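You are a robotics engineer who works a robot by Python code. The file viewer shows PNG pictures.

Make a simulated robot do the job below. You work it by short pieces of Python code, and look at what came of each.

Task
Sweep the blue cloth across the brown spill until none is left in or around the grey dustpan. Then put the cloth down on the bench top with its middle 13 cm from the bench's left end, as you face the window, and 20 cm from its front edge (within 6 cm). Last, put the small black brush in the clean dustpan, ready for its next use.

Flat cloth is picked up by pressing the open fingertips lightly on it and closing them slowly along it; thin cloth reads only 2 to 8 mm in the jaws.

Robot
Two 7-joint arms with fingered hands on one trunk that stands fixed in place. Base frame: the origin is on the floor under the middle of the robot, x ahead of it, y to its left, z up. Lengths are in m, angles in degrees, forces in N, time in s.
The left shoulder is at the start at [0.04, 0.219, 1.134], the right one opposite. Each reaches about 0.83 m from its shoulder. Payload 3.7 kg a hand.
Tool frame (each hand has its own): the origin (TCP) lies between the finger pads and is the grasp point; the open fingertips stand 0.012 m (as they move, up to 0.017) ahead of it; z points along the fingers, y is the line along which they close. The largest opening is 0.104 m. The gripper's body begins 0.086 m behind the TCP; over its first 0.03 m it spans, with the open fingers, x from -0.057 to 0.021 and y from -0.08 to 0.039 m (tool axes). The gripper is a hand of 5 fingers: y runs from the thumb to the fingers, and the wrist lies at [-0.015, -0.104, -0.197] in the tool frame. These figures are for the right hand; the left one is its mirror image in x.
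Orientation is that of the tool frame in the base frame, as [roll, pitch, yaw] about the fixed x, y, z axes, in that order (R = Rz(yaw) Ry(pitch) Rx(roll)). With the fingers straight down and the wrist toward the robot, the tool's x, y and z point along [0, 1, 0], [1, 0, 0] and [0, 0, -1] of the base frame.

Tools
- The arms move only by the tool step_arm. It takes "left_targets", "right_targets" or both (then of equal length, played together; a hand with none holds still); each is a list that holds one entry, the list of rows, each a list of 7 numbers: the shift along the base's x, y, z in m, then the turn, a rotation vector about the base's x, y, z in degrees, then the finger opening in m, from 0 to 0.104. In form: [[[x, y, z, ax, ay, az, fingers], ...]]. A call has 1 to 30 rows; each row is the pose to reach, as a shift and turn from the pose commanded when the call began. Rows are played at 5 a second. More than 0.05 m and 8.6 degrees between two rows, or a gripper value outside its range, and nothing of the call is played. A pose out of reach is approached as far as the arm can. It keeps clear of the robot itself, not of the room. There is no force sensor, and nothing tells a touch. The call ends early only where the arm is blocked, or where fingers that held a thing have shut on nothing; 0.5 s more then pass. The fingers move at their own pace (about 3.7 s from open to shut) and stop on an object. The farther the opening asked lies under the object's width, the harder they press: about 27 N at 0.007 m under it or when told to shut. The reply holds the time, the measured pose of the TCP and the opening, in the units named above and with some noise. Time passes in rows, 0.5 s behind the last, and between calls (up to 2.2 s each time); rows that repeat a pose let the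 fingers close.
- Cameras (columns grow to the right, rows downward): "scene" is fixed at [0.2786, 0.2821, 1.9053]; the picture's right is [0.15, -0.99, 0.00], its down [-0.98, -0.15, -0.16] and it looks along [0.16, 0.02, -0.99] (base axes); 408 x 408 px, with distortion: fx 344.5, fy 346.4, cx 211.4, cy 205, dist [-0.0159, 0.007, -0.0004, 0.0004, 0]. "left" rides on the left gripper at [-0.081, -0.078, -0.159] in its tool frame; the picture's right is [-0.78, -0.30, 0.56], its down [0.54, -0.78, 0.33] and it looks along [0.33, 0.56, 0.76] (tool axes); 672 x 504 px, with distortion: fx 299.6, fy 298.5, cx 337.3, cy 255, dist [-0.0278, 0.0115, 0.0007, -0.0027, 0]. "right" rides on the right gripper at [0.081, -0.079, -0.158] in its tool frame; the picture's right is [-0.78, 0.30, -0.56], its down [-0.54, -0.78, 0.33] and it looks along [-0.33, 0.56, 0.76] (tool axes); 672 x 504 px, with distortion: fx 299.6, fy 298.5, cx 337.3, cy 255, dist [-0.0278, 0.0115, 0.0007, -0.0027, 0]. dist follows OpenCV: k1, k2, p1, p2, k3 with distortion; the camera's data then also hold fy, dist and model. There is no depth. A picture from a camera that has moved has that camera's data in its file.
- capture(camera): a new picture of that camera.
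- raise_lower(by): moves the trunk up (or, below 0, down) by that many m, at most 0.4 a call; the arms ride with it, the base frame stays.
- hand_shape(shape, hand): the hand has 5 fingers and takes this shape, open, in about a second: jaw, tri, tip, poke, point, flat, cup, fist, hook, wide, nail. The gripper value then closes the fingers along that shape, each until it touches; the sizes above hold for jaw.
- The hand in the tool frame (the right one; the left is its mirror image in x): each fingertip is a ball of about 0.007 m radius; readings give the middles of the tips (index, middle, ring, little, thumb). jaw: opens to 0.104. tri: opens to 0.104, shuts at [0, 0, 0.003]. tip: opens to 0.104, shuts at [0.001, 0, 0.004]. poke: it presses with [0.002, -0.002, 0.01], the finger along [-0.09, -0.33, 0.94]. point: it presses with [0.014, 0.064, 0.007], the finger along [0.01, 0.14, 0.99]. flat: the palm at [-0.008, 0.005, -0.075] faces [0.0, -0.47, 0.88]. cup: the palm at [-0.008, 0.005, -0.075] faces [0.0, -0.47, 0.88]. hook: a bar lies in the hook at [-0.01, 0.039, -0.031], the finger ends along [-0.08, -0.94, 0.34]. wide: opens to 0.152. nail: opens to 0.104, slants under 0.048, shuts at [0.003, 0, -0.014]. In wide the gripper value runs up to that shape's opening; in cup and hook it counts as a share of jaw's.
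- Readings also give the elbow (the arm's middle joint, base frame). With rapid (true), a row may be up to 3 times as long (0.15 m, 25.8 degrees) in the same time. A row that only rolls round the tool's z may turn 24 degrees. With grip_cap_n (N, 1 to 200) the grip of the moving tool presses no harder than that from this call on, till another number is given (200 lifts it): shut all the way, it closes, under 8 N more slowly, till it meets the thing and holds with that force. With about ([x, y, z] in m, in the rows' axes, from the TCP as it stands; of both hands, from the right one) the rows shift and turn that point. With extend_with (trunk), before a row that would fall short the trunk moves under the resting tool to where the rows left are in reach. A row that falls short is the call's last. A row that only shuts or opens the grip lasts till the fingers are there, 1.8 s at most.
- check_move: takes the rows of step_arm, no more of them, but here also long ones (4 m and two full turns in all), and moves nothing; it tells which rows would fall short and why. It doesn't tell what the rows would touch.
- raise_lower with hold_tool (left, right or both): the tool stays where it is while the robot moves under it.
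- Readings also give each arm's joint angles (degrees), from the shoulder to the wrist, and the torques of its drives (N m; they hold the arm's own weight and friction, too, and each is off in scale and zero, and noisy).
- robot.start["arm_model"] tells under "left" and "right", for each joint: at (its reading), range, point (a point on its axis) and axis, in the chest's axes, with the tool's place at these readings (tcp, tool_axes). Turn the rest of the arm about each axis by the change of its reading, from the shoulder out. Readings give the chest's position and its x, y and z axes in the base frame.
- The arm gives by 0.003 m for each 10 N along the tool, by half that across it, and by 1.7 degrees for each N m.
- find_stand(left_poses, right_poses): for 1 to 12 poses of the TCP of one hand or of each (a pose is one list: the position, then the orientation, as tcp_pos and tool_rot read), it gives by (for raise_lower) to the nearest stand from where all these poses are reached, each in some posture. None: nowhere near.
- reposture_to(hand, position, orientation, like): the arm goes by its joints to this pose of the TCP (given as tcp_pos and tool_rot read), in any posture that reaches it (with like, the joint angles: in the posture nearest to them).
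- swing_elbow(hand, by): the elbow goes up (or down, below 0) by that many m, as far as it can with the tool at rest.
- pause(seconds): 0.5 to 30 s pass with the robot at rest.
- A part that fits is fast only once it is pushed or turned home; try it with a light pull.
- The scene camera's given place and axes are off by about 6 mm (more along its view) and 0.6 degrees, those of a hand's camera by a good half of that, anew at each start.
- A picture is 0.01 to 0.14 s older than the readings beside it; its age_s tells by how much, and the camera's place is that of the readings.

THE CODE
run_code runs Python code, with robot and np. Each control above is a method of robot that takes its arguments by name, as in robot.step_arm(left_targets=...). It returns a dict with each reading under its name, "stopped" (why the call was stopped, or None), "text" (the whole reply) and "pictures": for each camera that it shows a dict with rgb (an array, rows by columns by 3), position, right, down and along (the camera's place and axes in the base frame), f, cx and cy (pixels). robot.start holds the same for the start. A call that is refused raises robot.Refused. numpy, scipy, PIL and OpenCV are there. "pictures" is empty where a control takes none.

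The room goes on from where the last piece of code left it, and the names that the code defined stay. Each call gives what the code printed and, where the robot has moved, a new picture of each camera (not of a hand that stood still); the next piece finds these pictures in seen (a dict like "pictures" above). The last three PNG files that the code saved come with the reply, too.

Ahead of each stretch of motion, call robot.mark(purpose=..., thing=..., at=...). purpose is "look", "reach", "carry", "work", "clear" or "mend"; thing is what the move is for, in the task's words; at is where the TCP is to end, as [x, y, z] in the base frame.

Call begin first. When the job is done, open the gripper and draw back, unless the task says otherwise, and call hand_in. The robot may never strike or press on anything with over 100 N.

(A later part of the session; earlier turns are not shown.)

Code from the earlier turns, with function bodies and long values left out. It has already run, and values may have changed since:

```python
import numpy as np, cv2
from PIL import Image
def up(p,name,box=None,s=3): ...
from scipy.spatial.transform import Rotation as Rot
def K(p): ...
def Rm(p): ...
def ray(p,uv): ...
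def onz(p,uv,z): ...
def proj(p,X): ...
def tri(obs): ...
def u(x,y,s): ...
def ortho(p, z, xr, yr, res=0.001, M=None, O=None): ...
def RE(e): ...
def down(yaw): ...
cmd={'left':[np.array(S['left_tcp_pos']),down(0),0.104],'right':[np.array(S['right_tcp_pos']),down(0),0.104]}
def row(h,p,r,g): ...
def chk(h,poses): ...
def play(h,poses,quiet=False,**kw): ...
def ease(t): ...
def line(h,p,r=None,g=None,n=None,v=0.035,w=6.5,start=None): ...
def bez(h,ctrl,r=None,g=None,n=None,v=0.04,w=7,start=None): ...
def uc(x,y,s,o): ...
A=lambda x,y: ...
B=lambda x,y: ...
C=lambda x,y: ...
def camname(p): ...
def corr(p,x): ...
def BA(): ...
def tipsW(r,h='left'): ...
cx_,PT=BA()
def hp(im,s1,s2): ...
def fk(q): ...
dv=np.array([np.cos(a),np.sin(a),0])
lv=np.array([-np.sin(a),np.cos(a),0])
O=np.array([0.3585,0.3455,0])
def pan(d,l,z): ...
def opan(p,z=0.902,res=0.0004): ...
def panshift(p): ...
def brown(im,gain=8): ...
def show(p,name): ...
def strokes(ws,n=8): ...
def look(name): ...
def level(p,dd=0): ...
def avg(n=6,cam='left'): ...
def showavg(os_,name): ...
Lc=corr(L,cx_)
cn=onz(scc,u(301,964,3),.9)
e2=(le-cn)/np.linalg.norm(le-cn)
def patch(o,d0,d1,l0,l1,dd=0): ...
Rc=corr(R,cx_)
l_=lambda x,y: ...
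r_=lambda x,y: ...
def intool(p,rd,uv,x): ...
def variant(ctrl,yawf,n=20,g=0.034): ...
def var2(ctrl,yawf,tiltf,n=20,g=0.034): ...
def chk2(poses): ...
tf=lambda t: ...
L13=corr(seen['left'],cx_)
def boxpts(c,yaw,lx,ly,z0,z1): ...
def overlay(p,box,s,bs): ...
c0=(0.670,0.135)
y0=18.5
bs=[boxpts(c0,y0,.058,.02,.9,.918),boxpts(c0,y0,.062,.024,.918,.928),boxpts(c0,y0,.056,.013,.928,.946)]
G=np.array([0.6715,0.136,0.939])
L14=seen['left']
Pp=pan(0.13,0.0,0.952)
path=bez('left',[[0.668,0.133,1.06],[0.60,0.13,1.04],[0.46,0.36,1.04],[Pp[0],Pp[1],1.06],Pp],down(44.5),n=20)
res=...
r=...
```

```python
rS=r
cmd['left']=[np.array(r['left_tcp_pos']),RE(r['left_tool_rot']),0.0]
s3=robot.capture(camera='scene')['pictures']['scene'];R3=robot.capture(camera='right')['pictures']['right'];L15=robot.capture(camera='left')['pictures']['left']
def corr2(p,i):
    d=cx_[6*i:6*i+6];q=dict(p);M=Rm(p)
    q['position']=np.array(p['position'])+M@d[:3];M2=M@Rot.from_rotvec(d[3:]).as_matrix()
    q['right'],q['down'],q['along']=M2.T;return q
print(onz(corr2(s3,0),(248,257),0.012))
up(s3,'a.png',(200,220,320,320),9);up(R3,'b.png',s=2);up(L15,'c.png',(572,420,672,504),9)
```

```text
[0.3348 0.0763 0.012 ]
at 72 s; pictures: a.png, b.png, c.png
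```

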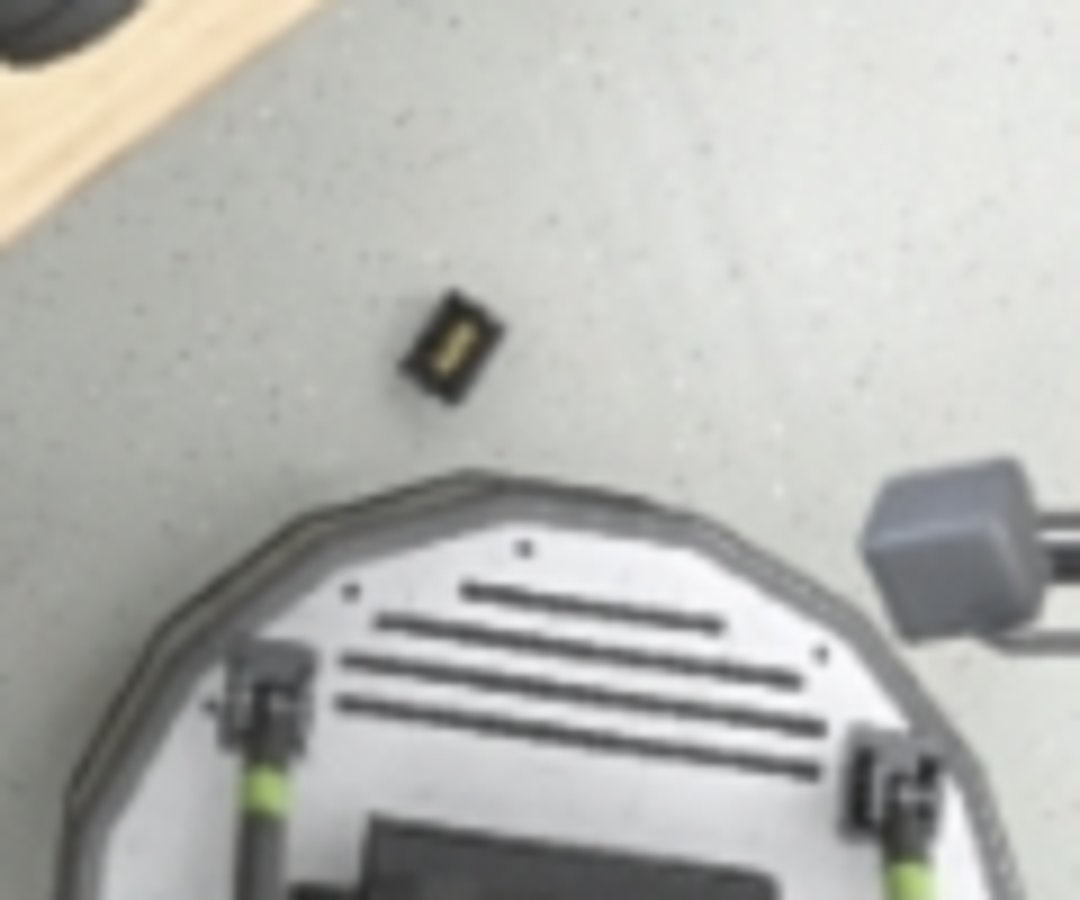

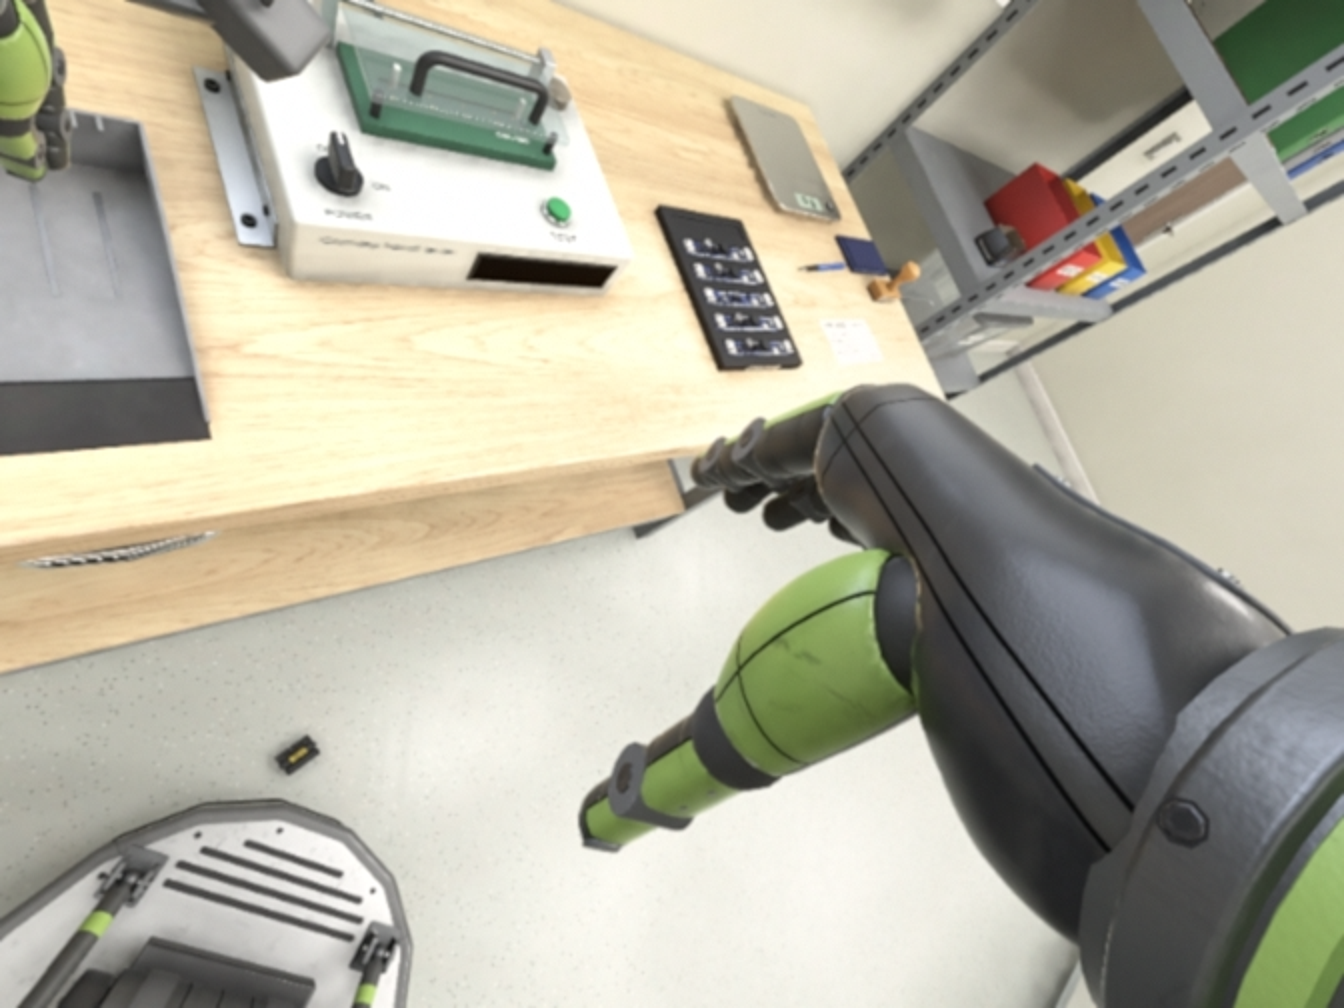

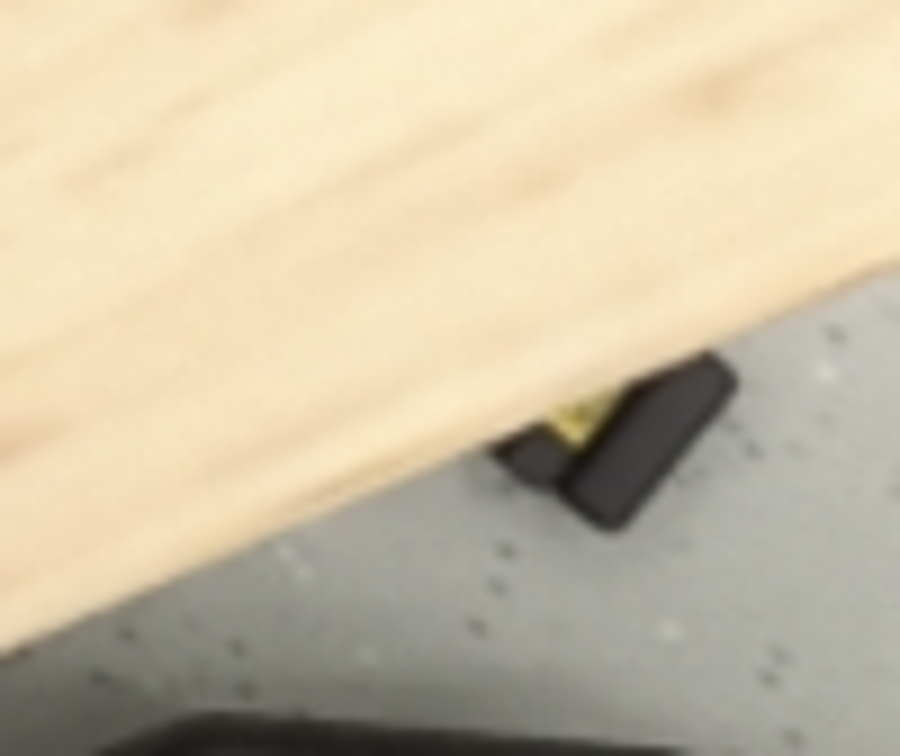

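```python
s3c,R3c,L15c=corr2(s3,0),corr2(R3,2),corr2(L15,1)
print(onz(s3c,uc(454,348,9,(200,220)),0.022),onz(R3c,u(298,755,2),0.022))
print([onz(L15c,uc(x,y,9,(572,420)),0.015) for x,y in [(612,534),(740,382),(490,450)]])
Image.fromarray(np.hstack([ortho(p,0.015,(0.2,0.45),(-0.04,0.18),0.0005) for p in (s3c,R3c,L15c)])).save('a.png')
def pose(p,r): return [*map(float,p),*map(float,r.as_euler('xyz',degrees=True))]
for yaw in (-45,-25,0,20,40,65):
    for zz in (0.012,0.06):
        try: t=robot.find_stand(left_poses=[pose([0.335,0.076,zz],down(yaw))])['text']
        except Exception as e: t=str(e)
        print(yaw,zz,t)
```

```text
[0.3295 0.0658 0.022 ] [0.3253 0.0581 0.022 ]
[array([0.2923, 0.0541, 0.015 ]), array([0.342 , 0.0289, 0.015 ]), array([0.3021, 0.0785, 0.015 ])]
-45 0.012 by: None
-45 0.06 by: None
-25 0.012 by: None
-25 0.06 by: None
0 0.012 by: None
0 0.06 by: None
20 0.012 by: None
20 0.06 by: None
40 0.012 by: None
40 0.06 by: None
65 0.012 by: None
65 0.06 by: None
at 72 s; pictures: scene, a.png
```

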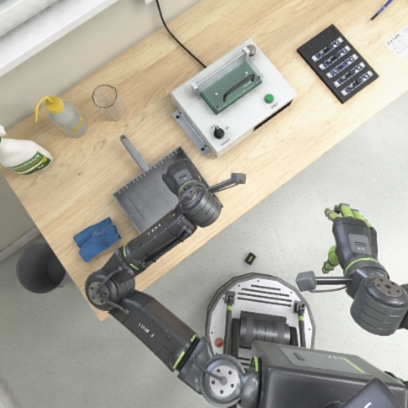

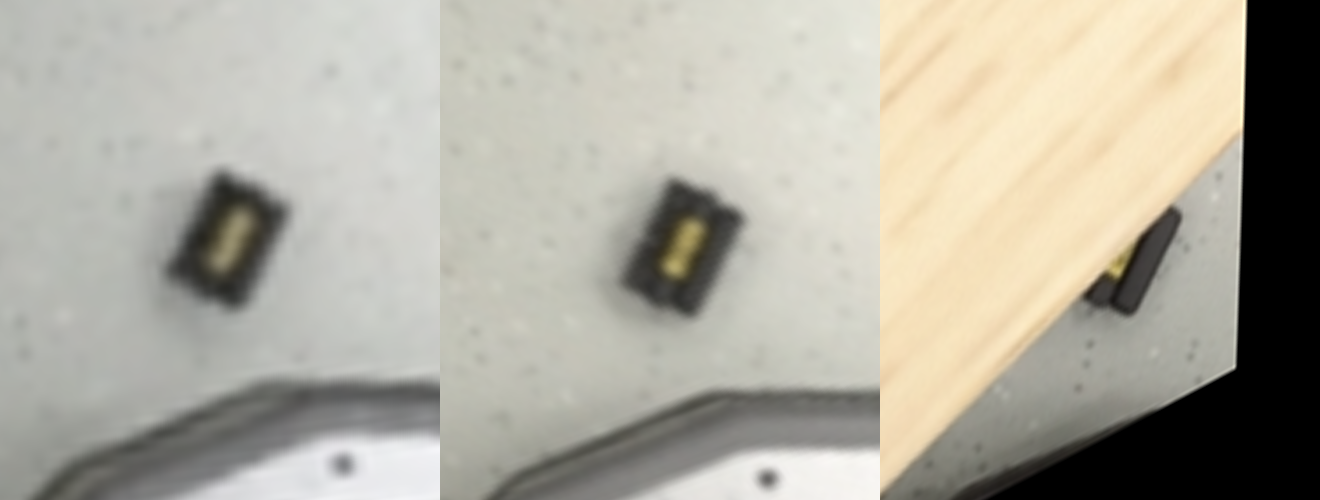

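```python
import time
for nm,a_,b_ in [('dot1',(524,548),(279,830)),('dot2',(350,591),(198,835)),('dot3',(822,654),(373,891))]:
    print(nm,tri([(s3c,uc(*a_,9,(200,220))),(R3c,u(*b_,2))]))
for zz in (0.0,0.1,0.2,0.3): print(zz,[onz(R3c,u(x,y,2),zz)[:2] for x,y in [(200,803),(282,799),(350,827),(399,880),(125,833),(20,911)]])
t0=time.time()
def fs(poses):
    try: return robot.find_stand(left_poses=poses)['text']
    except Exception as e: return str(e)
for zz in (0.5,0.4,0.3,0.2,0.15,0.1,0.08):
    print(zz,[fs([pose([0.326,0.059,zz],down(y)*Rot.from_euler('x',t,degrees=True))]) for y,t in [(-28,0),(-28,15),(-28,28),(-60,0),(-60,15)]])
print(time.time()-t0)
for q4 in (2,5,8,10,15,20,30):
    tcp,J,pt,ax=fk([0,0,0,q4,0,0,0]);print(q4,np.linalg.norm(pt[5]-pt[1]),np.linalg.norm(tcp-pt[5]))
print(fk([0,0,0,0,0,0,0]))
```

```text
dot1 (array([0.221 , 0.0303, 0.1709]), [array([0.1, 0.4]), array([ 0.2, -0.8])])
dot2 (array([0.185 , 0.1234, 0.1836]), [array([0.1, 0.6]), array([ 0.3, -1.1])])
dot3 (array([ 0.1916, -0.1245,  0.2418]), [array([0.7, 0.4]), array([-0.8, -0.9])])
0.0 [array([0.2089, 0.1479]), array([0.2542, 0.0393]), array([ 0.2504, -0.0897]), array([ 0.1993, -0.2173]), array([0.1407, 0.213 ]), array([0.0225, 0.2608])]
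0.1 [array([0.2141, 0.1464]), array([0.2561, 0.0458]), array([ 0.2526, -0.0738]), array([ 0.2052, -0.192 ]), array([0.1509, 0.2068]), array([0.0414, 0.251 ])]
0.2 [array([0.2193, 0.1449]), array([0.258 , 0.0522]), array([ 0.2548, -0.0579]), array([ 0.2111, -0.1668]), array([0.1612, 0.2006]), array([0.0602, 0.2413])]
0.3 [array([0.2246, 0.1434]), array([0.2599, 0.0587]), array([ 0.257, -0.042]), array([ 0.217 , -0.1415]), array([0.1714, 0.1943]), array([0.0791, 0.2316])]
0.5 ['by: 0.0', 'by: -0.1', 'by: -0.1', 'by: -0.1', 'by: -0.1']
0.4 ['by: -0.1', 'by: -0.2', 'by: -0.2', 'by: -0.2', 'by: -0.2']
0.3 ['by: -0.2', 'by: -0.3', 'by: -0.3', 'by: -0.3', 'by: -0.3']
0.2 ['by: -0.3', 'by: -0.3', 'by: -0.3', 'by: -0.3', 'by: -0.3']
0.15 ['by: -0.3', 'by: -0.3', 'by: -0.3', 'by: -0.3', 'by: -0.3']
0.1 ['by: None', 'by: None', 'by: None', 'by: None', 'by: None']
0.08 ['by: None', 'by: None', 'by: None', 'by: None', 'by: None']
2.445281982421875
2 0.6105160682352971 0.22363899472869805
5 0.6110769909862354 0.22363899472869808
8 0.6112197786135152 0.22363899472869822
10 0.6110826126650821 0.223638994728698
15 0.6099268556344906 0.22363899472869803
20 0.6076119305039072 0.22363899472869794
30 0.5995244972905428 0.22363899472869808
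(array([ 0.0047,  0.2034, -0.8292]), array([[ 0.8302,  0.0001, -0.0346],
       [-0.    ,  0.8303, -0.0133],
       [ 0.015 , -0.0352, -0.0001],
       [ 0.5131,  0.0001, -0.0549],
       [ 0.015 , -0.0353, -0.0001],
       [ 0.2203,  0.0001, -0.0351],
       [ 0.015 , -0.0353, -0.0001]]), array([[ 0.0393,  0.1482,  0.0009],
       [ 0.0393,  0.2167,  0.0011],
       [ 0.0394,  0.2169, -0.094 ],
       [ 0.0596,  0.2174, -0.316 ],
       [ 0.0397,  0.2176, -0.4097],
       [ 0.0398,  0.218 , -0.6088],
       [ 0.0399,  0.2181, -0.6638]]), array([[ 0.    , -1.    , -0.0022],
       [ 1.    ,  0.    ,  0.0007],
       [-0.0006, -0.0021,  1.    ],
       [ 0.    , -1.    , -0.002 ],
       [-0.0007, -0.0021,  1.    ],
       [ 0.    , -1.    , -0.0021],
       [-0.0007, -0.002 ,  1.    ]]))
at 72 s; pictures: scene
```

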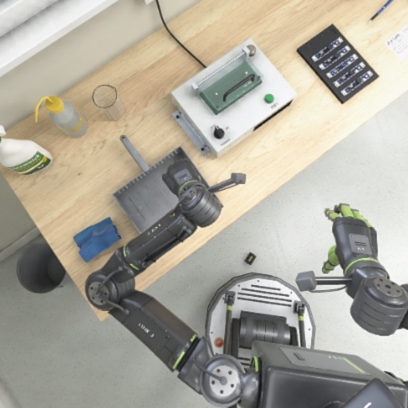

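```python
def chk3(poses): return robot.check_move(left_targets=[[row('left',*q) for q in poses]])['text'].split('\n')[0]
def ori(yaw,pitch=0,roll=0): return down(yaw)*Rot.from_euler('x',-pitch,degrees=True)*Rot.from_euler('y',roll,degrees=True)
pre=[([0.48,0.10,1.04],ori(0,20),0.05),([0.46,0.0,1.0],ori(-20,20),0.05),([0.42,0.0,0.75],ori(-28,20),0.05)]
zs=[0.6,0.5,0.47,0.45,0.43,0.42,0.41,0.40,0.39,0.38,0.37,0.36,0.35,0.34,0.33]
for xy,o in [((0.326,0.059),ori(-28)),((0.326,0.059),ori(0)),((0.326,0.059),ori(0,-20)),((0.3,0.219),ori(0)),((0.22,0.36),ori(45))]:
    print(xy,chk3(pre+[([*xy,zz],o,0.05) for zz in zs]))
print(list(zip(range(4,20),zs)))
```

```text
(0.326, 0.059) left hand would fall short: row 15, 16, 17, 18 (row 15: the arm is stretched; short by 0.008 m and 0.0 degrees; the last pose is in reach with the trunk moved by -0.1 m; with extend_with the robot looks for a place from which the rows are in reach)
(0.326, 0.059) left hand would fall short: row 15, 16, 17, 18 (row 15: the arm is stretched; short by 0.011 m and 0.0 degrees; the last pose is in reach with the trunk moved by -0.1 m; with extend_with the robot looks for a place from which the rows are in reach)
(0.326, 0.059) left hand would fall short: row 14, 15, 16, 17, 18 (row 14: the arm is stretched; short by 0.006 m and 0.0 degrees; the last pose is in reach with the trunk moved by -0.1 m; with extend_with the robot looks for a place from which the rows are in reach)
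(0.3, 0.219) left hand would fall short: row 17, 18 (row 17: the arm is stretched; short by 0.005 m and 0.0 degrees; the last pose is in reach with the trunk moved by -0.1 m; with extend_with the robot looks for a place from which the rows are in reach)
(0.22, 0.36) left hand would fall short: row 18 (row 18: joint 7 at its end (1 is at the shoulder); short by 0.007 m and 0.0 degrees; the last pose is in reach with the trunk moved by -0.1 m; with extend_with the robot looks for a place from which the rows are in reach)
[(4, 0.6), (5, 0.5), (6, 0.47), (7, 0.45), (8, 0.43), (9, 0.42), (10, 0.41), (11, 0.4), (12, 0.39), (13, 0.38), (14, 0.37), (15, 0.36), (16, 0.35), (17, 0.34), (18, 0.33)]
at 72 s; pictures: scene
```

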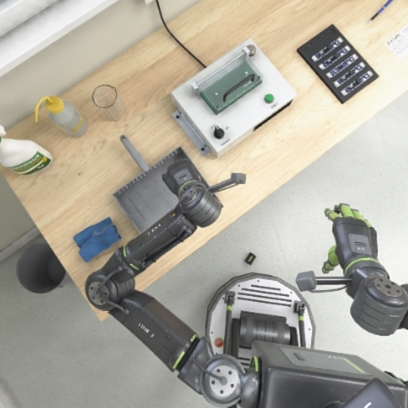

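```python
SH=np.array([0.040,0.2185,0.762]);Wt=np.array([0.015,-0.104,-0.197])
sph=np.array([[-0.086,-0.086,-0.170,0.025],[-0.045,-0.085,-0.16,0.02],[0.015,-0.104,-0.197,0.052],[0.015,-0.071,-0.153,0.04],[0.015,-0.04,-0.115,0.035],[0.035,0,-0.085,0.025],[0,0,-0.085,0.025],[0,-0.045,-0.05,0.016]])
def clr(Pn,rad,H=0.21,R0=0.262):
    r_=np.hypot(Pn[...,0],Pn[...,1])-R0;z_=Pn[...,2]-H
    return np.where((r_>0)&(z_>0),np.hypot(r_,z_),np.maximum(r_,z_))-rad
def evalp(P,Rs,pt=np.zeros(3)):
    tcp=P-Rs@pt;W=tcp+Rs@Wt;reach=np.linalg.norm(W-SH,axis=-1)
    Q=tcp[:,None]+np.einsum('nij,kj->nki',Rs,sph[:,:3]);c=clr(Q,sph[:,3]).min(1)
    for f in(0.08,0.16): c=np.minimum(c,clr(W+(SH-W)*f,0.045))
    return reach,c
gr=np.array([(y,p,r_) for y in range(-180,180,10) for p in(-6,0) for r_ in range(-30,31,5)])
Rs=np.array([ori(*g).as_matrix() for g in gr])
for x in (0.38,0.35,0.326,0.30,0.27,0.24,0.2):
    s=''
    for y in (0.36,0.32,0.28,0.24,0.2,0.16,0.12,0.059):
        re,c=evalp(np.array([x,y,0.014]),Rs);ok=re<0.607
        if not ok.any(): s+='        --         |';continue
        good=ok&(c>0.02);s+=f'{c[ok].max():6.3f} '+(f'[{gr[good,0].min():4d},{gr[good,0].max():4d}] |' if good.any() else '            |')
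    print(x,s)
gr2=np.array([(y,p,r_) for y in range(-180,180,10) for p in range(-70,21,5) for r_ in range(-50,51,5)])
Rs2=np.array([ori(*g).as_matrix() for g in gr2])
for nm,pt in [('shut',[0.011,0.007,0.004]),('open',[0.011,0.059,0.004]),('wide',[0.011,0.085,-0.013]),('flat',[0.011,0.106,-0.019])]:
  for P in ([0.33,0.015,0.012],[0.32,0.1,0.012],[0.29,0.22,0.012]):
    re,c=evalp(np.array(P),Rs2,np.array(pt));c=np.where(re<0.607,c,-1);i=np.argsort(-c)[:3];print(nm,P,[(gr2[j].tolist(),round(float(c[j]),3)) for j in i])
```

```text
0.38         --         | 0.110 [ -30,  60] | 0.096 [ -50,  70] | 0.081 [ -60,  70] | 0.066 [ -30,  50] | 0.044 [ -10,  20] | 0.028 [ -10,   0] |        --         |
0.35  0.125 [ -40,  90] | 0.111 [ -50,  90] | 0.090 [ -70,  90] | 0.068 [ -80,  80] | 0.053 [ -90,  30] | 0.032 [ -90,  10] | 0.013             |-0.007             |
0.326  0.116 [ -50, 100] | 0.101 [ -70, 110] | 0.084 [ -80, 100] | 0.077 [ -90,  80] | 0.068 [-100,  20] | 0.043 [-100, -90] | 0.028 [-110,-110] |-0.024             |
0.3  0.111 [ -60, 120] | 0.109 [ -80, 120] | 0.102 [ -90, 120] | 0.076 [-100, 110] | 0.057 [-110, -10] | 0.038 [-120, -90] | 0.019             |-0.013             |
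0.27  0.116 [ -70, 130] | 0.111 [ -90, 140] | 0.090 [-100, 130] | 0.068 [-120, 130] | 0.046 [-130, -70] | 0.021 [-110, -90] | 0.002             |-0.025             |
0.24  0.124 [ -80, 150] | 0.107 [-100, 160] | 0.082 [-120, 160] | 0.059 [-150, 150] | 0.032 [-120, -70] | 0.008             |-0.013             |-0.031             |
0.2  0.119 [-180, 170] | 0.090 [-180, 170] | 0.071 [-180, 170] | 0.037 [-140, 150] | 0.014             |-0.010             |-0.023             |-0.050             |
shut [0.33, 0.015, 0.012] [([10, -25, -20], -0.003), ([40, -35, -20], -0.003), ([10, -25, -25], -0.006)]
shut [0.32, 0.1, 0.012] [([40, -45, -20], 0.055), ([80, -45, 0], 0.054), ([90, -40, 5], 0.053)]
shut [0.29, 0.22, 0.012] [([100, -50, 10], 0.105), ([100, -40, 15], 0.104), ([90, -55, 0], 0.104)]
open [0.33, 0.015, 0.012] [([-160, -30, 20], 0.045), ([-160, -30, 25], 0.044), ([40, -60, -20], 0.044)]
open [0.32, 0.1, 0.012] [([70, -65, 0], 0.068), ([80, -60, 10], 0.067), ([70, -60, 5], 0.066)]
open [0.29, 0.22, 0.012] [([110, -60, 25], 0.109), ([100, -60, 20], 0.107), ([-130, -15, 5], 0.107)]
wide [0.33, 0.015, 0.012] [([-140, -30, 15], 0.061), ([-150, -35, 15], 0.06), ([-150, -35, 20], 0.059)]
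wide [0.32, 0.1, 0.012] [([-140, -25, 10], 0.086), ([-160, -30, 10], 0.085), ([-140, -25, 30], 0.085)]
wide [0.29, 0.22, 0.012] [([-130, -20, 20], 0.128), ([-130, -20, 15], 0.128), ([-130, -20, 10], 0.128)]
flat [0.33, 0.015, 0.012] [([-150, -35, 15], 0.08), ([-150, -35, 20], 0.08), ([-170, -40, 20], 0.079)]
flat [0.32, 0.1, 0.012] [([-150, -30, 15], 0.104), ([-150, -30, 20], 0.104), ([-150, -30, 10], 0.104)]
flat [0.29, 0.22, 0.012] [([-140, -25, 5], 0.145), ([-140, -25, 10], 0.144), ([-140, -25, 15], 0.144)]
at 72 s; pictures: none, as the robot has not moved
```

```python
ptf=np.array([0.011,0.106,-0.019])
for P,yaws in (([0.308,0.02,0.011],(50,60,70,80,90)),([0.33,0.12,0.011],(80,90)),([0.335,0.25,0.011],(80,90,100))):
    re,c=evalp(np.array(P),Rs2,ptf)
    for y in yaws:
        cc=np.where((re<0.598)&(gr2[:,0]==y)&(abs(gr2[:,2])<=15),c,-1);i=np.argsort(-cc)[:2]
        j0=np.where((gr2==[y,-60,0]).all(1))[0][0];j1=np.where((gr2==[y,-70,0]).all(1))[0][0]
        print(P,[(gr2[j].tolist(),round(float(cc[j]),3),round(float(re[j]),3)) for j in i],'p60',c[j0].round(3),re[j0].round(3),'p70',c[j1].round(3),re[j1].round(3))
print('handle',onz(R3c,u(120,555,2),0.8),onz(R3c,u(120,555,2),0.84)@e2,cn@e2)
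```

```text
[0.308, 0.02, 0.011] [([50, -70, -5], 0.019, 0.595), ([50, -65, 0], 0.016, 0.594)] p60 0.008 0.586 p70 0.024 0.604
[0.308, 0.02, 0.011] [([60, -70, 0], 0.018, 0.594), ([60, -65, 5], 0.017, 0.595)] p60 0.004 0.581 p70 0.018 0.594
[0.308, 0.02, 0.011] [([70, -65, 10], 0.018, 0.598), ([70, -70, 5], 0.018, 0.594)] p60 0.002 0.576 p70 0.012 0.585
[0.308, 0.02, 0.011] [([80, -70, 10], 0.018, 0.594), ([80, -65, 10], 0.015, 0.59)] p60 -0.001 0.572 p70 0.006 0.577
[0.308, 0.02, 0.011] [([90, -70, 15], 0.019, 0.594), ([90, -65, 15], 0.017, 0.592)] p60 -0.002 0.568 p70 0.001 0.568
[0.33, 0.12, 0.011] [([80, -70, 10], 0.069, 0.595), ([80, -65, 15], 0.069, 0.598)] p60 0.046 0.565 p70 0.058 0.578
[0.33, 0.12, 0.011] [([90, -70, 15], 0.07, 0.596), ([90, -65, 15], 0.065, 0.591)] p60 0.043 0.561 p70 0.052 0.57
[0.335, 0.25, 0.011] [([80, -70, 0], 0.132, 0.594), ([80, -70, -5], 0.13, 0.587)] p60 0.114 0.572 p70 0.132 0.594
[0.335, 0.25, 0.011] [([90, -70, 5], 0.134, 0.594), ([90, -65, 10], 0.132, 0.592)] p60 0.115 0.567 p70 0.129 0.586
[0.335, 0.25, 0.011] [([100, -65, 15], 0.134, 0.595), ([100, -70, 10], 0.134, 0.594)] p60 0.112 0.563 p70 0.123 0.578
handle [0.3737 0.2791 0.8   ] 0.4490889272097907 0.4516735628003049
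at 72 s; pictures: none, as the robot has not moved
```

```python
from scipy.interpolate import PchipInterpolator, CubicSpline
def keys(ks,n=None,v=0.044,w=7.5,ramp=0.18):
    Kf=np.array(ks,float)  # x,y,z,yaw,pitch,roll,g
    def cost(a,b): return max(np.linalg.norm(a[:3]-b[:3])/v,np.degrees((ori(*a[3:6])*ori(*b[3:6]).inv()).magnitude())/w,1e-6)
    t=np.r_[0,np.cumsum([cost(a,b) for a,b in zip(Kf[:-1],Kf[1:])])];f=PchipInterpolator(t,Kf)
    ts=np.linspace(0,t[-1],200);Q=f(ts);d=np.r_[0,np.cumsum([cost(a,b) for a,b in zip(Q[:-1],Q[1:])])]
    if n is None: n=int(np.ceil(d[-1]/(1-ramp)))
    x=(np.arange(n)+.5)/n;vel=np.minimum(1,np.minimum(x,1-x)/ramp);s=np.cumsum(vel)/vel.sum()
    Q=f(np.interp(s*d[-1],d,ts));return [(q[:3],ori(*q[3:6]),float(np.clip(q[6],0,0.104))) for q in Q]
p0=cmd['left'][0]
k5=np.array([0.37,-0.02,0.50])-ori(55,-70).apply(ptf);print(k5)
ks=[[*p0,37.5,0,0,0.004],[0.60,0.15,1.01,8,12,0,0.03],[0.64,0.04,0.98,-10,35,0,0.045],[0.665,-0.09,0.965,-22,42,0,0.06],[0.64,-0.16,0.85,-25,38,0,0.07],[0.52,-0.12,0.64,-5,10,0,0.09],[*k5,55,-70,0,0.104]]
sw=keys(ks);print(len(sw))
for q in sw: W=q[0]+q[1].apply(Wt);print(q[0],round(q[0]@e2,3),W,round(W@e2,3),round(np.linalg.norm(W-[.04,.219,1.134]),3))
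print(chk3(sw[1::2]+[sw[-1]]))
```

```text
[ 0.348  -0.0706  0.5931]
43
[0.4792 0.3613 1.0335] 0.594 [0.3872 0.3104 1.2305] 0.493 0.372
[0.4838 0.3542 1.0331] 0.592 [0.391  0.3047 1.2301] 0.492 0.374
[0.4915 0.3423 1.0324] 0.589 [0.3971 0.2951 1.2292] 0.489 0.377
[0.5022 0.3256 1.0313] 0.585 [0.4053 0.2815 1.2276] 0.485 0.382
[0.5158 0.304  1.0297] 0.579 [0.415  0.2637 1.2248] 0.479 0.388
[0.5322 0.2775 1.0273] 0.572 [0.4257 0.2419 1.2203] 0.471 0.396
[0.5509 0.2459 1.0239] 0.562 [0.4366 0.2162 1.2133] 0.461 0.404
[0.5715 0.2089 1.0192] 0.551 [0.4465 0.1871 1.2029] 0.447 0.414
[0.5911 0.17   1.0133] 0.537 [0.4539 0.1586 1.1892] 0.432 0.422
[0.6074 0.1327 1.0064] 0.522 [0.4568 0.134  1.1712] 0.417 0.427
[0.6179 0.1071 0.9989] 0.511 [0.4516 0.1201 1.1473] 0.403 0.424
[0.6265 0.0844 0.9913] 0.501 [0.4462 0.1101 1.1206] 0.392 0.421
[0.6353 0.0569 0.9835] 0.488 [0.445  0.0979 1.0927] 0.383 0.425
[0.6461 0.016  0.977 ] 0.466 [0.4528 0.0751 1.0717] 0.372 0.442
[ 0.6559 -0.0267  0.9735] 0.443 [0.4634 0.0479 1.0586] 0.36 0.463
[ 0.6635 -0.0698  0.9691] 0.417 [0.4736 0.0179 1.0473] 0.346 0.486
[ 0.6635 -0.1095  0.9529] 0.389 [ 0.477  -0.0143  1.0305] 0.326 0.506
[ 0.6569 -0.1364  0.9188] 0.366 [ 0.4737 -0.038   1.0002] 0.307 0.522
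[ 0.648  -0.1544  0.8799] 0.347 [ 0.4679 -0.0547  0.9663] 0.291 0.535
[ 0.6362 -0.1597  0.8382] 0.334 [ 0.4591 -0.0611  0.9318] 0.28 0.543
[ 0.6202 -0.1561  0.7974] 0.326 [ 0.4455 -0.0644  0.9019] 0.268 0.546
[ 0.6018 -0.1501  0.758 ] 0.317 [ 0.43   -0.0691  0.8754] 0.254 0.55
[ 0.5815 -0.1427  0.7197] 0.308 [ 0.4145 -0.0749  0.8515] 0.239 0.554
[ 0.559  -0.1341  0.6829] 0.298 [ 0.4001 -0.0815  0.8307] 0.224 0.559
[ 0.536  -0.1255  0.6529] 0.288 [ 0.3893 -0.0882  0.8171] 0.211 0.563
[ 0.516  -0.1188  0.6383] 0.279 [ 0.3848 -0.0944  0.8172] 0.204 0.563
[ 0.4977 -0.1132  0.6307] 0.27 [ 0.3846 -0.0989  0.8226] 0.201 0.563
[ 0.4802 -0.1078  0.624 ] 0.262 [ 0.3871 -0.1006  0.8267] 0.201 0.563
[ 0.4636 -0.1027  0.618 ] 0.253 [ 0.3917 -0.0992  0.8294] 0.205 0.564
[ 0.4478 -0.098   0.6129] 0.246 [ 0.3977 -0.0947  0.8304] 0.213 0.564
[ 0.4329 -0.0935  0.6084] 0.238 [ 0.4046 -0.087   0.8298] 0.223 0.565
[ 0.419  -0.0894  0.6046] 0.231 [ 0.4118 -0.0761  0.8274] 0.236 0.565
[ 0.406  -0.0856  0.6014] 0.225 [ 0.4185 -0.0623  0.8231] 0.25 0.565
[ 0.394  -0.0822  0.5988] 0.219 [ 0.4242 -0.0459  0.817 ] 0.266 0.564
[ 0.383  -0.0791  0.5967] 0.213 [ 0.4283 -0.0274  0.8091] 0.282 0.563
[ 0.3733 -0.0765  0.5952] 0.208 [ 0.4305 -0.0078  0.7997] 0.298 0.562
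[ 0.3656 -0.0746  0.5942] 0.204 [0.4306 0.0101 0.7903] 0.31 0.561
[ 0.3596 -0.0732  0.5936] 0.201 [0.4293 0.0255 0.7814] 0.32 0.56
[ 0.3551 -0.0721  0.5933] 0.199 [0.4273 0.0382 0.7735] 0.328 0.559
[ 0.3519 -0.0714  0.5932] 0.197 [0.4251 0.048  0.767 ] 0.333 0.559
[ 0.3497 -0.071   0.5931] 0.196 [0.4232 0.055  0.7622] 0.337 0.559
[ 0.3484 -0.0707  0.5931] 0.195 [0.4219 0.0591 0.7592] 0.339 0.558
[ 0.348  -0.0706  0.5931] 0.195 [0.4215 0.0605 0.7582] 0.34 0.558
every row is in reach
at 72 s; pictures: scene
```

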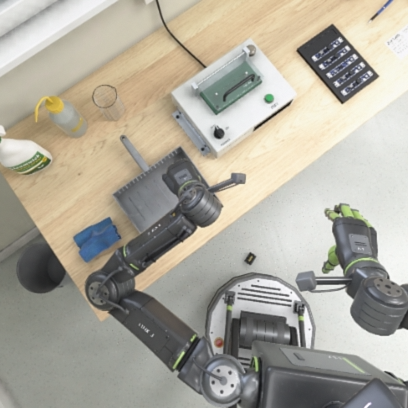

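```python
robot.mark(purpose='mend',thing='small black brush',at=[0.33,0.0,0.10])
ks[1]=[0.62,0.14,1.01,8,12,0,0.03];ks[2]=[0.655,0.03,0.98,-10,35,0,0.045];ks[3]=[0.67,-0.10,0.96,-22,42,0,0.06]
s1=keys(ks[:4]);s2_=keys(ks[3:],n=29)
r=play('left',s1,grip_cap_n=200)
el=np.array(r['left_elbow']);print('elbow',el,el@e2)
if not r['stopped'] and el@e2<0.40:
    print(chk3(s2_))
    r=play('left',s2_);el=np.array(r['left_elbow']);print('elbow',el,el@e2)
```

```text
t 76.0 cmd [ 0.67 -0.1   0.96] tcp [0.6714, -0.099, 0.9609] [137.8, -0.2, 67.8] w 0.0586
  tips [[-0.0092, 0.0363, 0.0041], [0.0094, 0.0365, 0.0044], [0.0238, -0.0079, -0.0554], [0.0355, -0.0079, -0.0617], [0.0008, -0.0383, 0.0033]]
  q [67.2, 8.4, -74.3, 76.3, -3.2, -44.3, 70.0] tau [14.79, -0.84, 4.92, 4.5, -0.54, 0.68, -0.06] chest [0.0029, -0.0002, 1.1346]
elbow [0.3347 0.246  1.0144] 0.4103358701463594
at 76 s; pictures: scene, left
```

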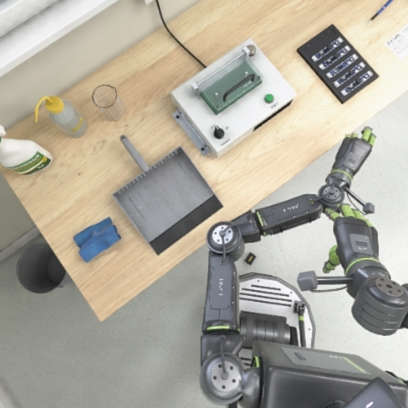

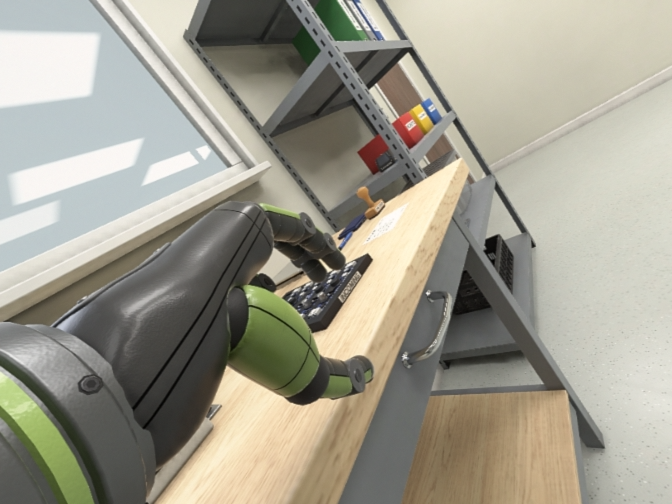

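```python
L16=corr2(seen['left'],1)
res=chk3(s2_);print(res)
if res.startswith('every'):
    r=play('left',s2_);el=np.array(r['left_elbow']);print('elbow',el,el@e2)
    if not r['stopped']:
        h=robot.hand_shape(shape='flat',hand='left');print(h['text']);print(tipsW(h))
```

```text
every row is in reach
t 81.9 cmd [ 0.348  -0.0706  0.5931] tcp [0.3472, -0.0711, 0.5931] [-110.4, 0.0, 144.8] w 0.0968
  tips [[-0.0091, 0.0584, 0.002], [0.0077, 0.0594, 0.0047], [0.0238, -0.0079, -0.0554], [0.0355, -0.0079, -0.0617], [0.0007, -0.0586, 0.0015]]
  q [35.0, 8.3, -67.6, 56.4, 73.3, -66.1, 88.0] tau [10.66, -1.38, 2.82, 6.11, 0.43, -0.05, -0.15] chest [0.0025, 0.0003, 1.1351]
elbow [0.2282 0.247  0.8811] 0.3360725817520588
time: 82.9
left_tcp_pos: [0.3472, -0.0711, 0.5931]
left_tool_rot: [-110.4, 0.0, 144.8]
left_gripper_width: 0.0
left_shape: flat
left_fingertips: [[-0.01, 0.091, -0.0179], [0.0113, 0.1017, -0.0151], [0.0327, 0.0922, -0.0181], [0.0559, 0.0655, -0.0276], [-0.0465, 0.0528, -0.0451]]
left_joint angles: [35.0, 8.3, -67.6, 56.4, 73.2, -66.1, 88.0]
left_joint torques: [10.82, -1.37, 2.64, 6.43, 0.29, -0.03, -0.06]
left_elbow: [0.2282, 0.247, 0.8811]
right_tcp_pos: [0.359, 0.0439, 1.2098]
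right_tool_rot: [-179.9, -0.1, 89.8]
right_gripper_width: 0.1039
right_shape: jaw
right_fingertips: [[0.0055, 0.0585, 0.0023], [-0.0109, 0.06, 0.0037], [-0.0288, 0.0584, 0.0006], [-0.0432, 0.0568, -0.0195], [0.0004, -0.0581, 0.002]]
right_joint angles: [137.7, 11.3, -85.3, 99.5, -78.4, 94.9, -90.9]
right_joint torques: [8.89, 2.09, 3.5, -4.36, -0.87, -0.24, -0.17]
right_elbow: [0.2527, -0.2587, 1.368]
trunk travel left (down, up): [-0.373, 0.099]
chest position: [0.0026, 0.0003, 1.1351]
chest axes: [[1.0, 0.0, -0.0016], [0.0, 1.0, -0.0002], [0.0016, 0.0002, 1.0]]
[[ 0.3833 -0.0372  0.514 ]
 [ 0.3666 -0.0241  0.503 ]
 [ 0.3488 -0.0121  0.513 ]
 [ 0.3296  0.0009  0.5413]
 [ 0.4202 -0.0483  0.5593]]
at 83 s; pictures: scene, left
```

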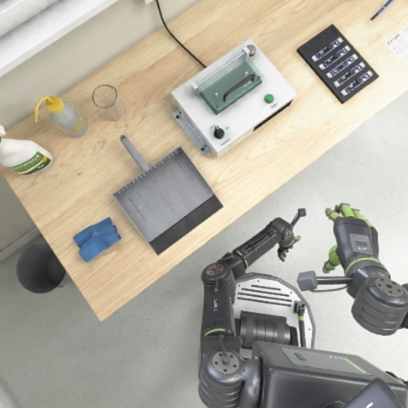

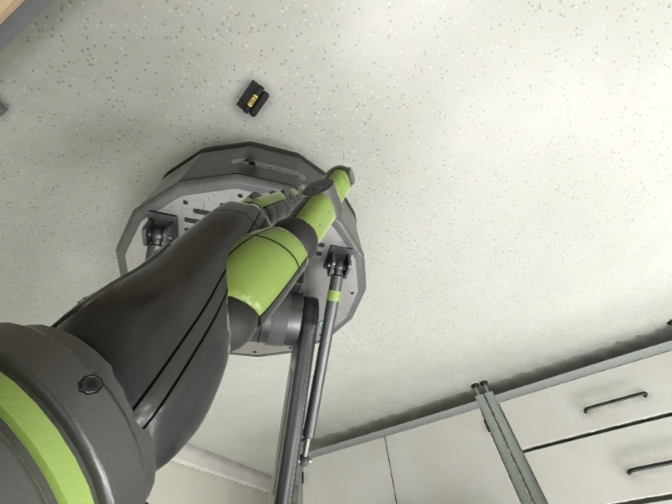

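```python
L17=corr2(seen['left'],1);cmd['left'][2]=0.104
print('cabinet',[onz(L17,uv,0) for uv in [(480,392),(315,445),(660,328)]],'wall',onz(L17,(230,478),0))
print('brush',onz(L17,(253,98),0.018),tri([(L17,np.array([253,99.])),(R3c,u(298,755,2))]))
print('dot1',tri([(L17,np.array([240,194.])),(R3c,u(279,830,2))]),tri([(L17,np.array([185,202.])),(R3c,u(198,835,2))]))
print('vertex',tri([(L17,np.array([250,142.])),(R3c,u(282,799,2))]),tri([(L17,np.array([203,149.])),(R3c,u(200,803,2))]))
print('leg',onz(L17,(5,108),0))
for zz in (0.1,0.15,0.2,0.25,0.3): print(zz,[round(onz(R3c,u(*uv,2),zz)@e2,3) for uv in [(0,675),(680,516)]],round(onz(L16,(575,450),zz)@e2,3),round(onz(L17,(12,18),zz)@e2,3))
up(L17,'a.png',(100,60,400,300),4)
```

```text
cabinet [array([-0.7763, -1.2485,  0.    ]), array([-1.5295, -0.527 ,  0.    ]), array([-0.1262, -1.8022,  0.    ])] wall [-2.1603 -0.0624  0.    ]
brush [0.3305 0.0615 0.018 ] (array([0.3267, 0.0597, 0.0154]), [array([0.9, 0.9]), array([-0.3, -0.6])])
dot1 (array([0.2234, 0.0374, 0.2442]), [array([1. , 0.7]), array([-0.4, -0.5])]) (array([0.1888, 0.1245, 0.2492]), [array([1.1, 0.7]), array([-0.4, -0.6])])
vertex (array([0.2573, 0.0475, 0.0798]), [array([1.4, 1.2]), array([-0.6, -0.8])]) (array([0.2119, 0.1468, 0.0598]), [array([-0.1, -0. ]), array([0., 0.])])
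leg [0.1742 0.5467 0.    ]
0.1 [np.float64(0.527), np.float64(0.519)] 0.541 0.55
0.15 [np.float64(0.517), np.float64(0.51)] 0.526 0.532
0.2 [np.float64(0.508), np.float64(0.5)] 0.511 0.515
0.25 [np.float64(0.499), np.float64(0.491)] 0.496 0.497
0.3 [np.float64(0.489), np.float64(0.482)] 0.48 0.479
at 83 s; pictures: a.png
```

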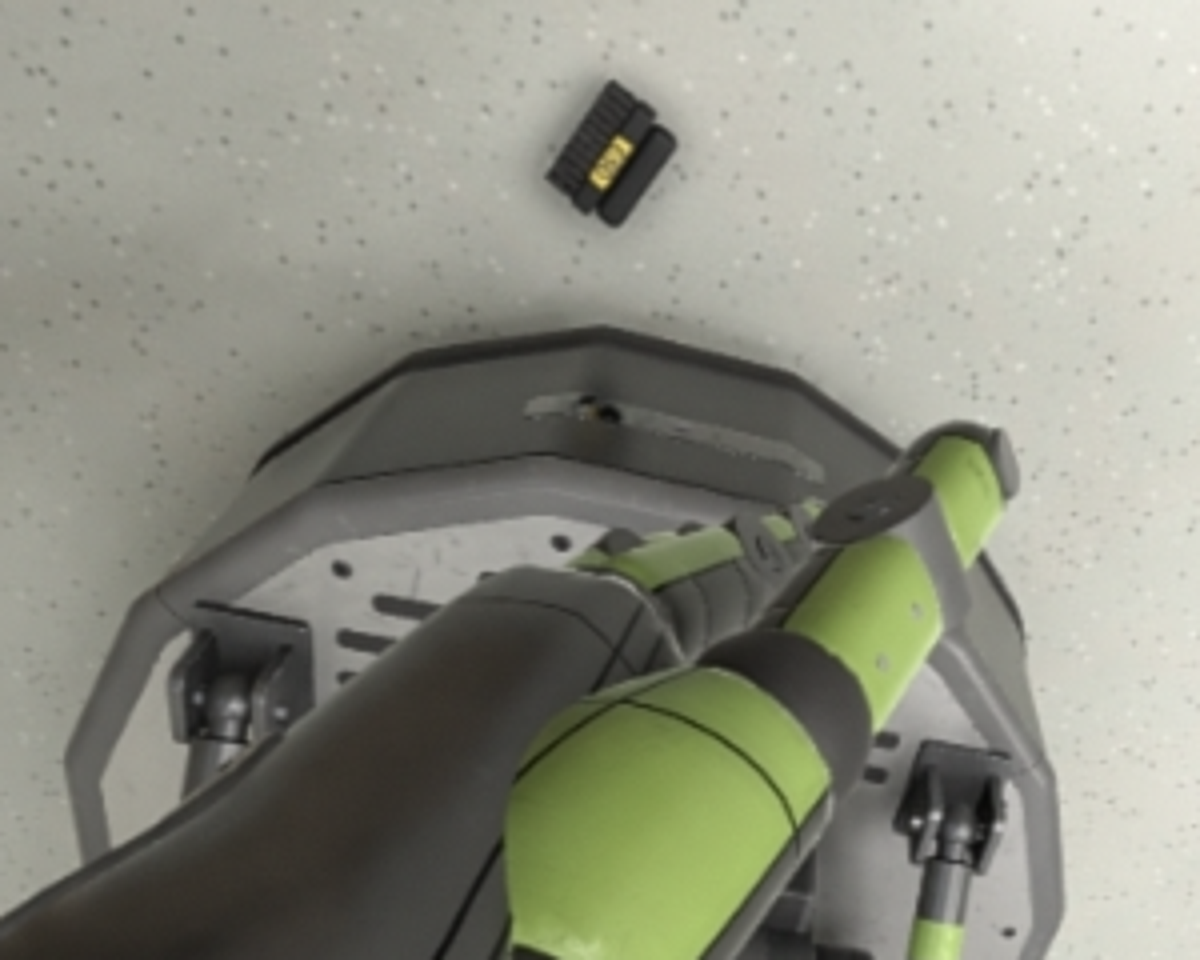

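```python
h=robot.raise_lower(by=-0.372);print(h['text']);print(tipsW(h))
```

```text
time: 87.9
left_tcp_pos: [0.3478, -0.0712, 0.2232]
left_tool_rot: [-110.5, 0.0, 144.9]
left_gripper_width: 0.0
left_shape: flat
left_fingertips: [[-0.0116, 0.0932, -0.0214], [0.0109, 0.1058, -0.0185], [0.0334, 0.0986, -0.0235], [0.0547, 0.0751, -0.0355], [-0.0399, 0.056, -0.047]]
left_joint angles: [35.4, 8.4, -68.2, 56.7, 73.7, -66.0, 88.4]
left_joint torques: [10.47, -2.07, 2.8, 5.76, 0.34, -0.1, -0.17]
left_elbow: [0.2266, 0.2476, 0.5133]
right_tcp_pos: [0.3588, 0.0436, 0.8385]
right_tool_rot: [-179.9, -0.1, 89.8]
right_gripper_width: 0.1039
right_shape: jaw
right_fingertips: [[0.0055, 0.0585, 0.0023], [-0.0109, 0.06, 0.0037], [-0.0288, 0.0584, 0.0006], [-0.0432, 0.0568, -0.0195], [0.0004, -0.0581, 0.002]]
right_joint angles: [137.7, 11.3, -85.1, 99.2, -78.4, 95.1, -91.1]
right_joint torques: [8.67, 1.6, 3.92, -4.07, -0.94, -0.17, -0.11]
right_elbow: [0.2523, -0.2626, 0.998]
trunk travel left (down, up): [-0.001, 0.471]
chest position: [0.0009, 0.0002, 0.7624]
chest axes: [[1.0, 0.0, -0.0005], [0.0, 1.0, -0.0002], [0.0005, 0.0002, 1.0]]
[[ 0.3876 -0.0348  0.1434]
 [ 0.3702 -0.0204  0.1306]
 [ 0.353  -0.0057  0.1391]
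 [ 0.3373  0.009   0.1653]
 [ 0.417  -0.0421  0.1872]]
at 88 s; pictures: scene, right, left
```

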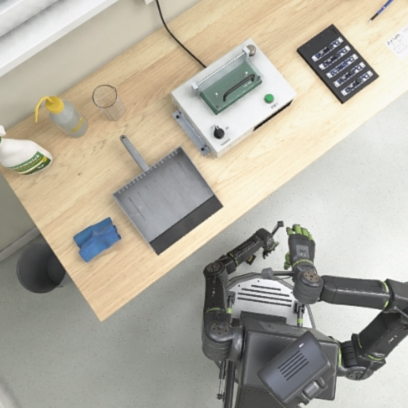

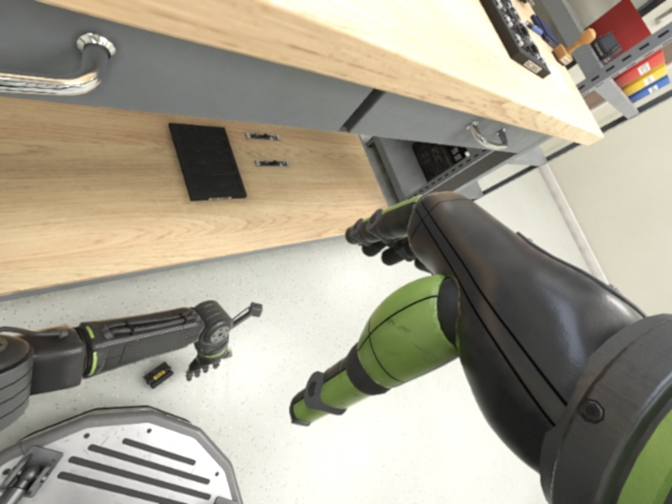

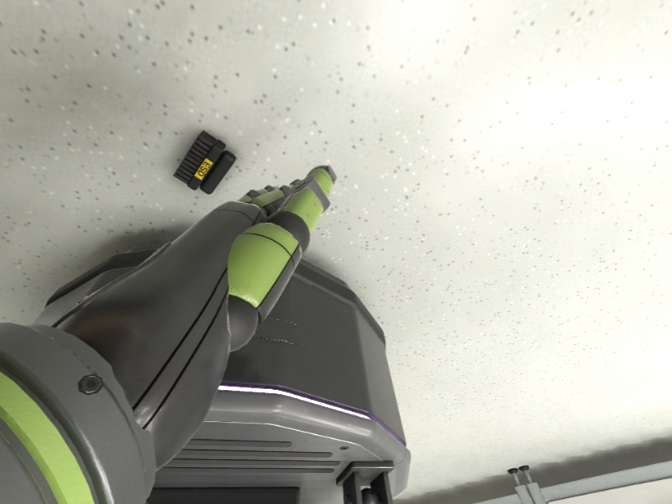

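```python
hL=h
cmd['left'][0]=np.array([0.3478,-0.0712,0.2225])
L18=corr2(seen['left'],1);R4=corr2(seen['right'],2)
def planeof(p,a,b):
    o,d1=ray(p,np.array(a,float));_,d2=ray(p,np.array(b,float));return o,d1,d2
for zz in (0.15,0.2,0.25,0.3): print(zz,[round(onz(R4,uv,zz)@e2,3) for uv in [(2,295),(340,236)]],[round(onz(R3c,u(*uv,2),zz)@e2,3) for uv in [(0,673),(680,514)]])
print(tri([(L18,np.array([204,169.])),(R4,np.array([158.5,376.])),(L17,np.array([252.5,100.]))]))
ims=[ortho(p,0.013,(0.27,0.39),(0.0,0.12),0.0002) for p in (L18,R4)]
Image.fromarray((255*(np.hstack(ims)/255.)**0.6).astype(np.uint8)).save('a.png')
ptf=np.array([0.022,0.1058,-0.0185])
def tp_(P,yaw,pitch,roll=0):
    o=ori(yaw,pitch,roll);return [*(np.array(P)-o.apply(ptf)),yaw,pitch,roll,0.104]
def report(path,step=1):
    for q in path[::step]:
        Q=q[0]+q[1].apply(sph[:7,:3]);W=q[0]+q[1].apply(Wt)
        print('tip',q[0]+q[1].apply(ptf),'W',W,'reach %.3f base %.3f (%d) nmax %.3f'%(np.linalg.norm(W-SH),clr(Q,sph[:7,3],0.245,0.258).min(),clr(Q,sph[:7,3],0.245,0.258).argmin(),(Q@e2+sph[:7,3]).max()))
kp=[tp_([0.31,0.012,0.04],60,-68),tp_([0.308,0.018,0.0105],62,-68),tp_([0.33,0.065,0.0105],68,-66),tp_([0.342,0.13,0.0105],82,-58),tp_([0.338,0.215,0.0105],92,-52)]
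pp=[(np.array(k[:3]),ori(*k[3:6]),0.104) for k in kp];report(pp)
print(robot.check_move(left_targets=[[row('left',*q) for q in pp]])['text'])
```

```text
0.15 [np.float64(0.528), np.float64(0.521)] [np.float64(0.52), np.float64(0.515)]
0.2 [np.float64(0.514), np.float64(0.508)] [np.float64(0.511), np.float64(0.506)]
0.25 [np.float64(0.5), np.float64(0.494)] [np.float64(0.501), np.float64(0.496)]
0.3 [np.float64(0.486), np.float64(0.48)] [np.float64(0.492), np.float64(0.487)]
(array([0.3248, 0.0596, 0.019 ]), [array([0.5, 0.4]), array([-0.6, -1.2]), array([1.1, 1.2])])
tip [0.31  0.012 0.04 ] W [0.3595 0.0838 0.3014] reach 0.577 base 0.029 (5) nmax 0.365
tip [0.308  0.018  0.0105] W [0.355  0.0915 0.2719] reach 0.596 base 0.027 (5) nmax 0.367
tip [0.33   0.065  0.0105] W [0.3656 0.1345 0.2748] reach 0.592 base 0.053 (5) nmax 0.405
tip [0.342  0.13   0.0105] W [0.3545 0.1688 0.283 ] reach 0.575 base 0.072 (5) nmax 0.444
tip [0.338  0.215  0.0105] W [0.3446 0.2267 0.2857] reach 0.565 base 0.100 (5) nmax 0.495
every row is in reach
left fingertips at the last pose, as now bent (base frame): [[0.372, 0.211, 0.022], [0.349, 0.217, 0.011], [0.327, 0.215, 0.02], [0.306, 0.209, 0.046], [0.401, 0.209, 0.067]]
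at 88 s; pictures: scene, a.png
```

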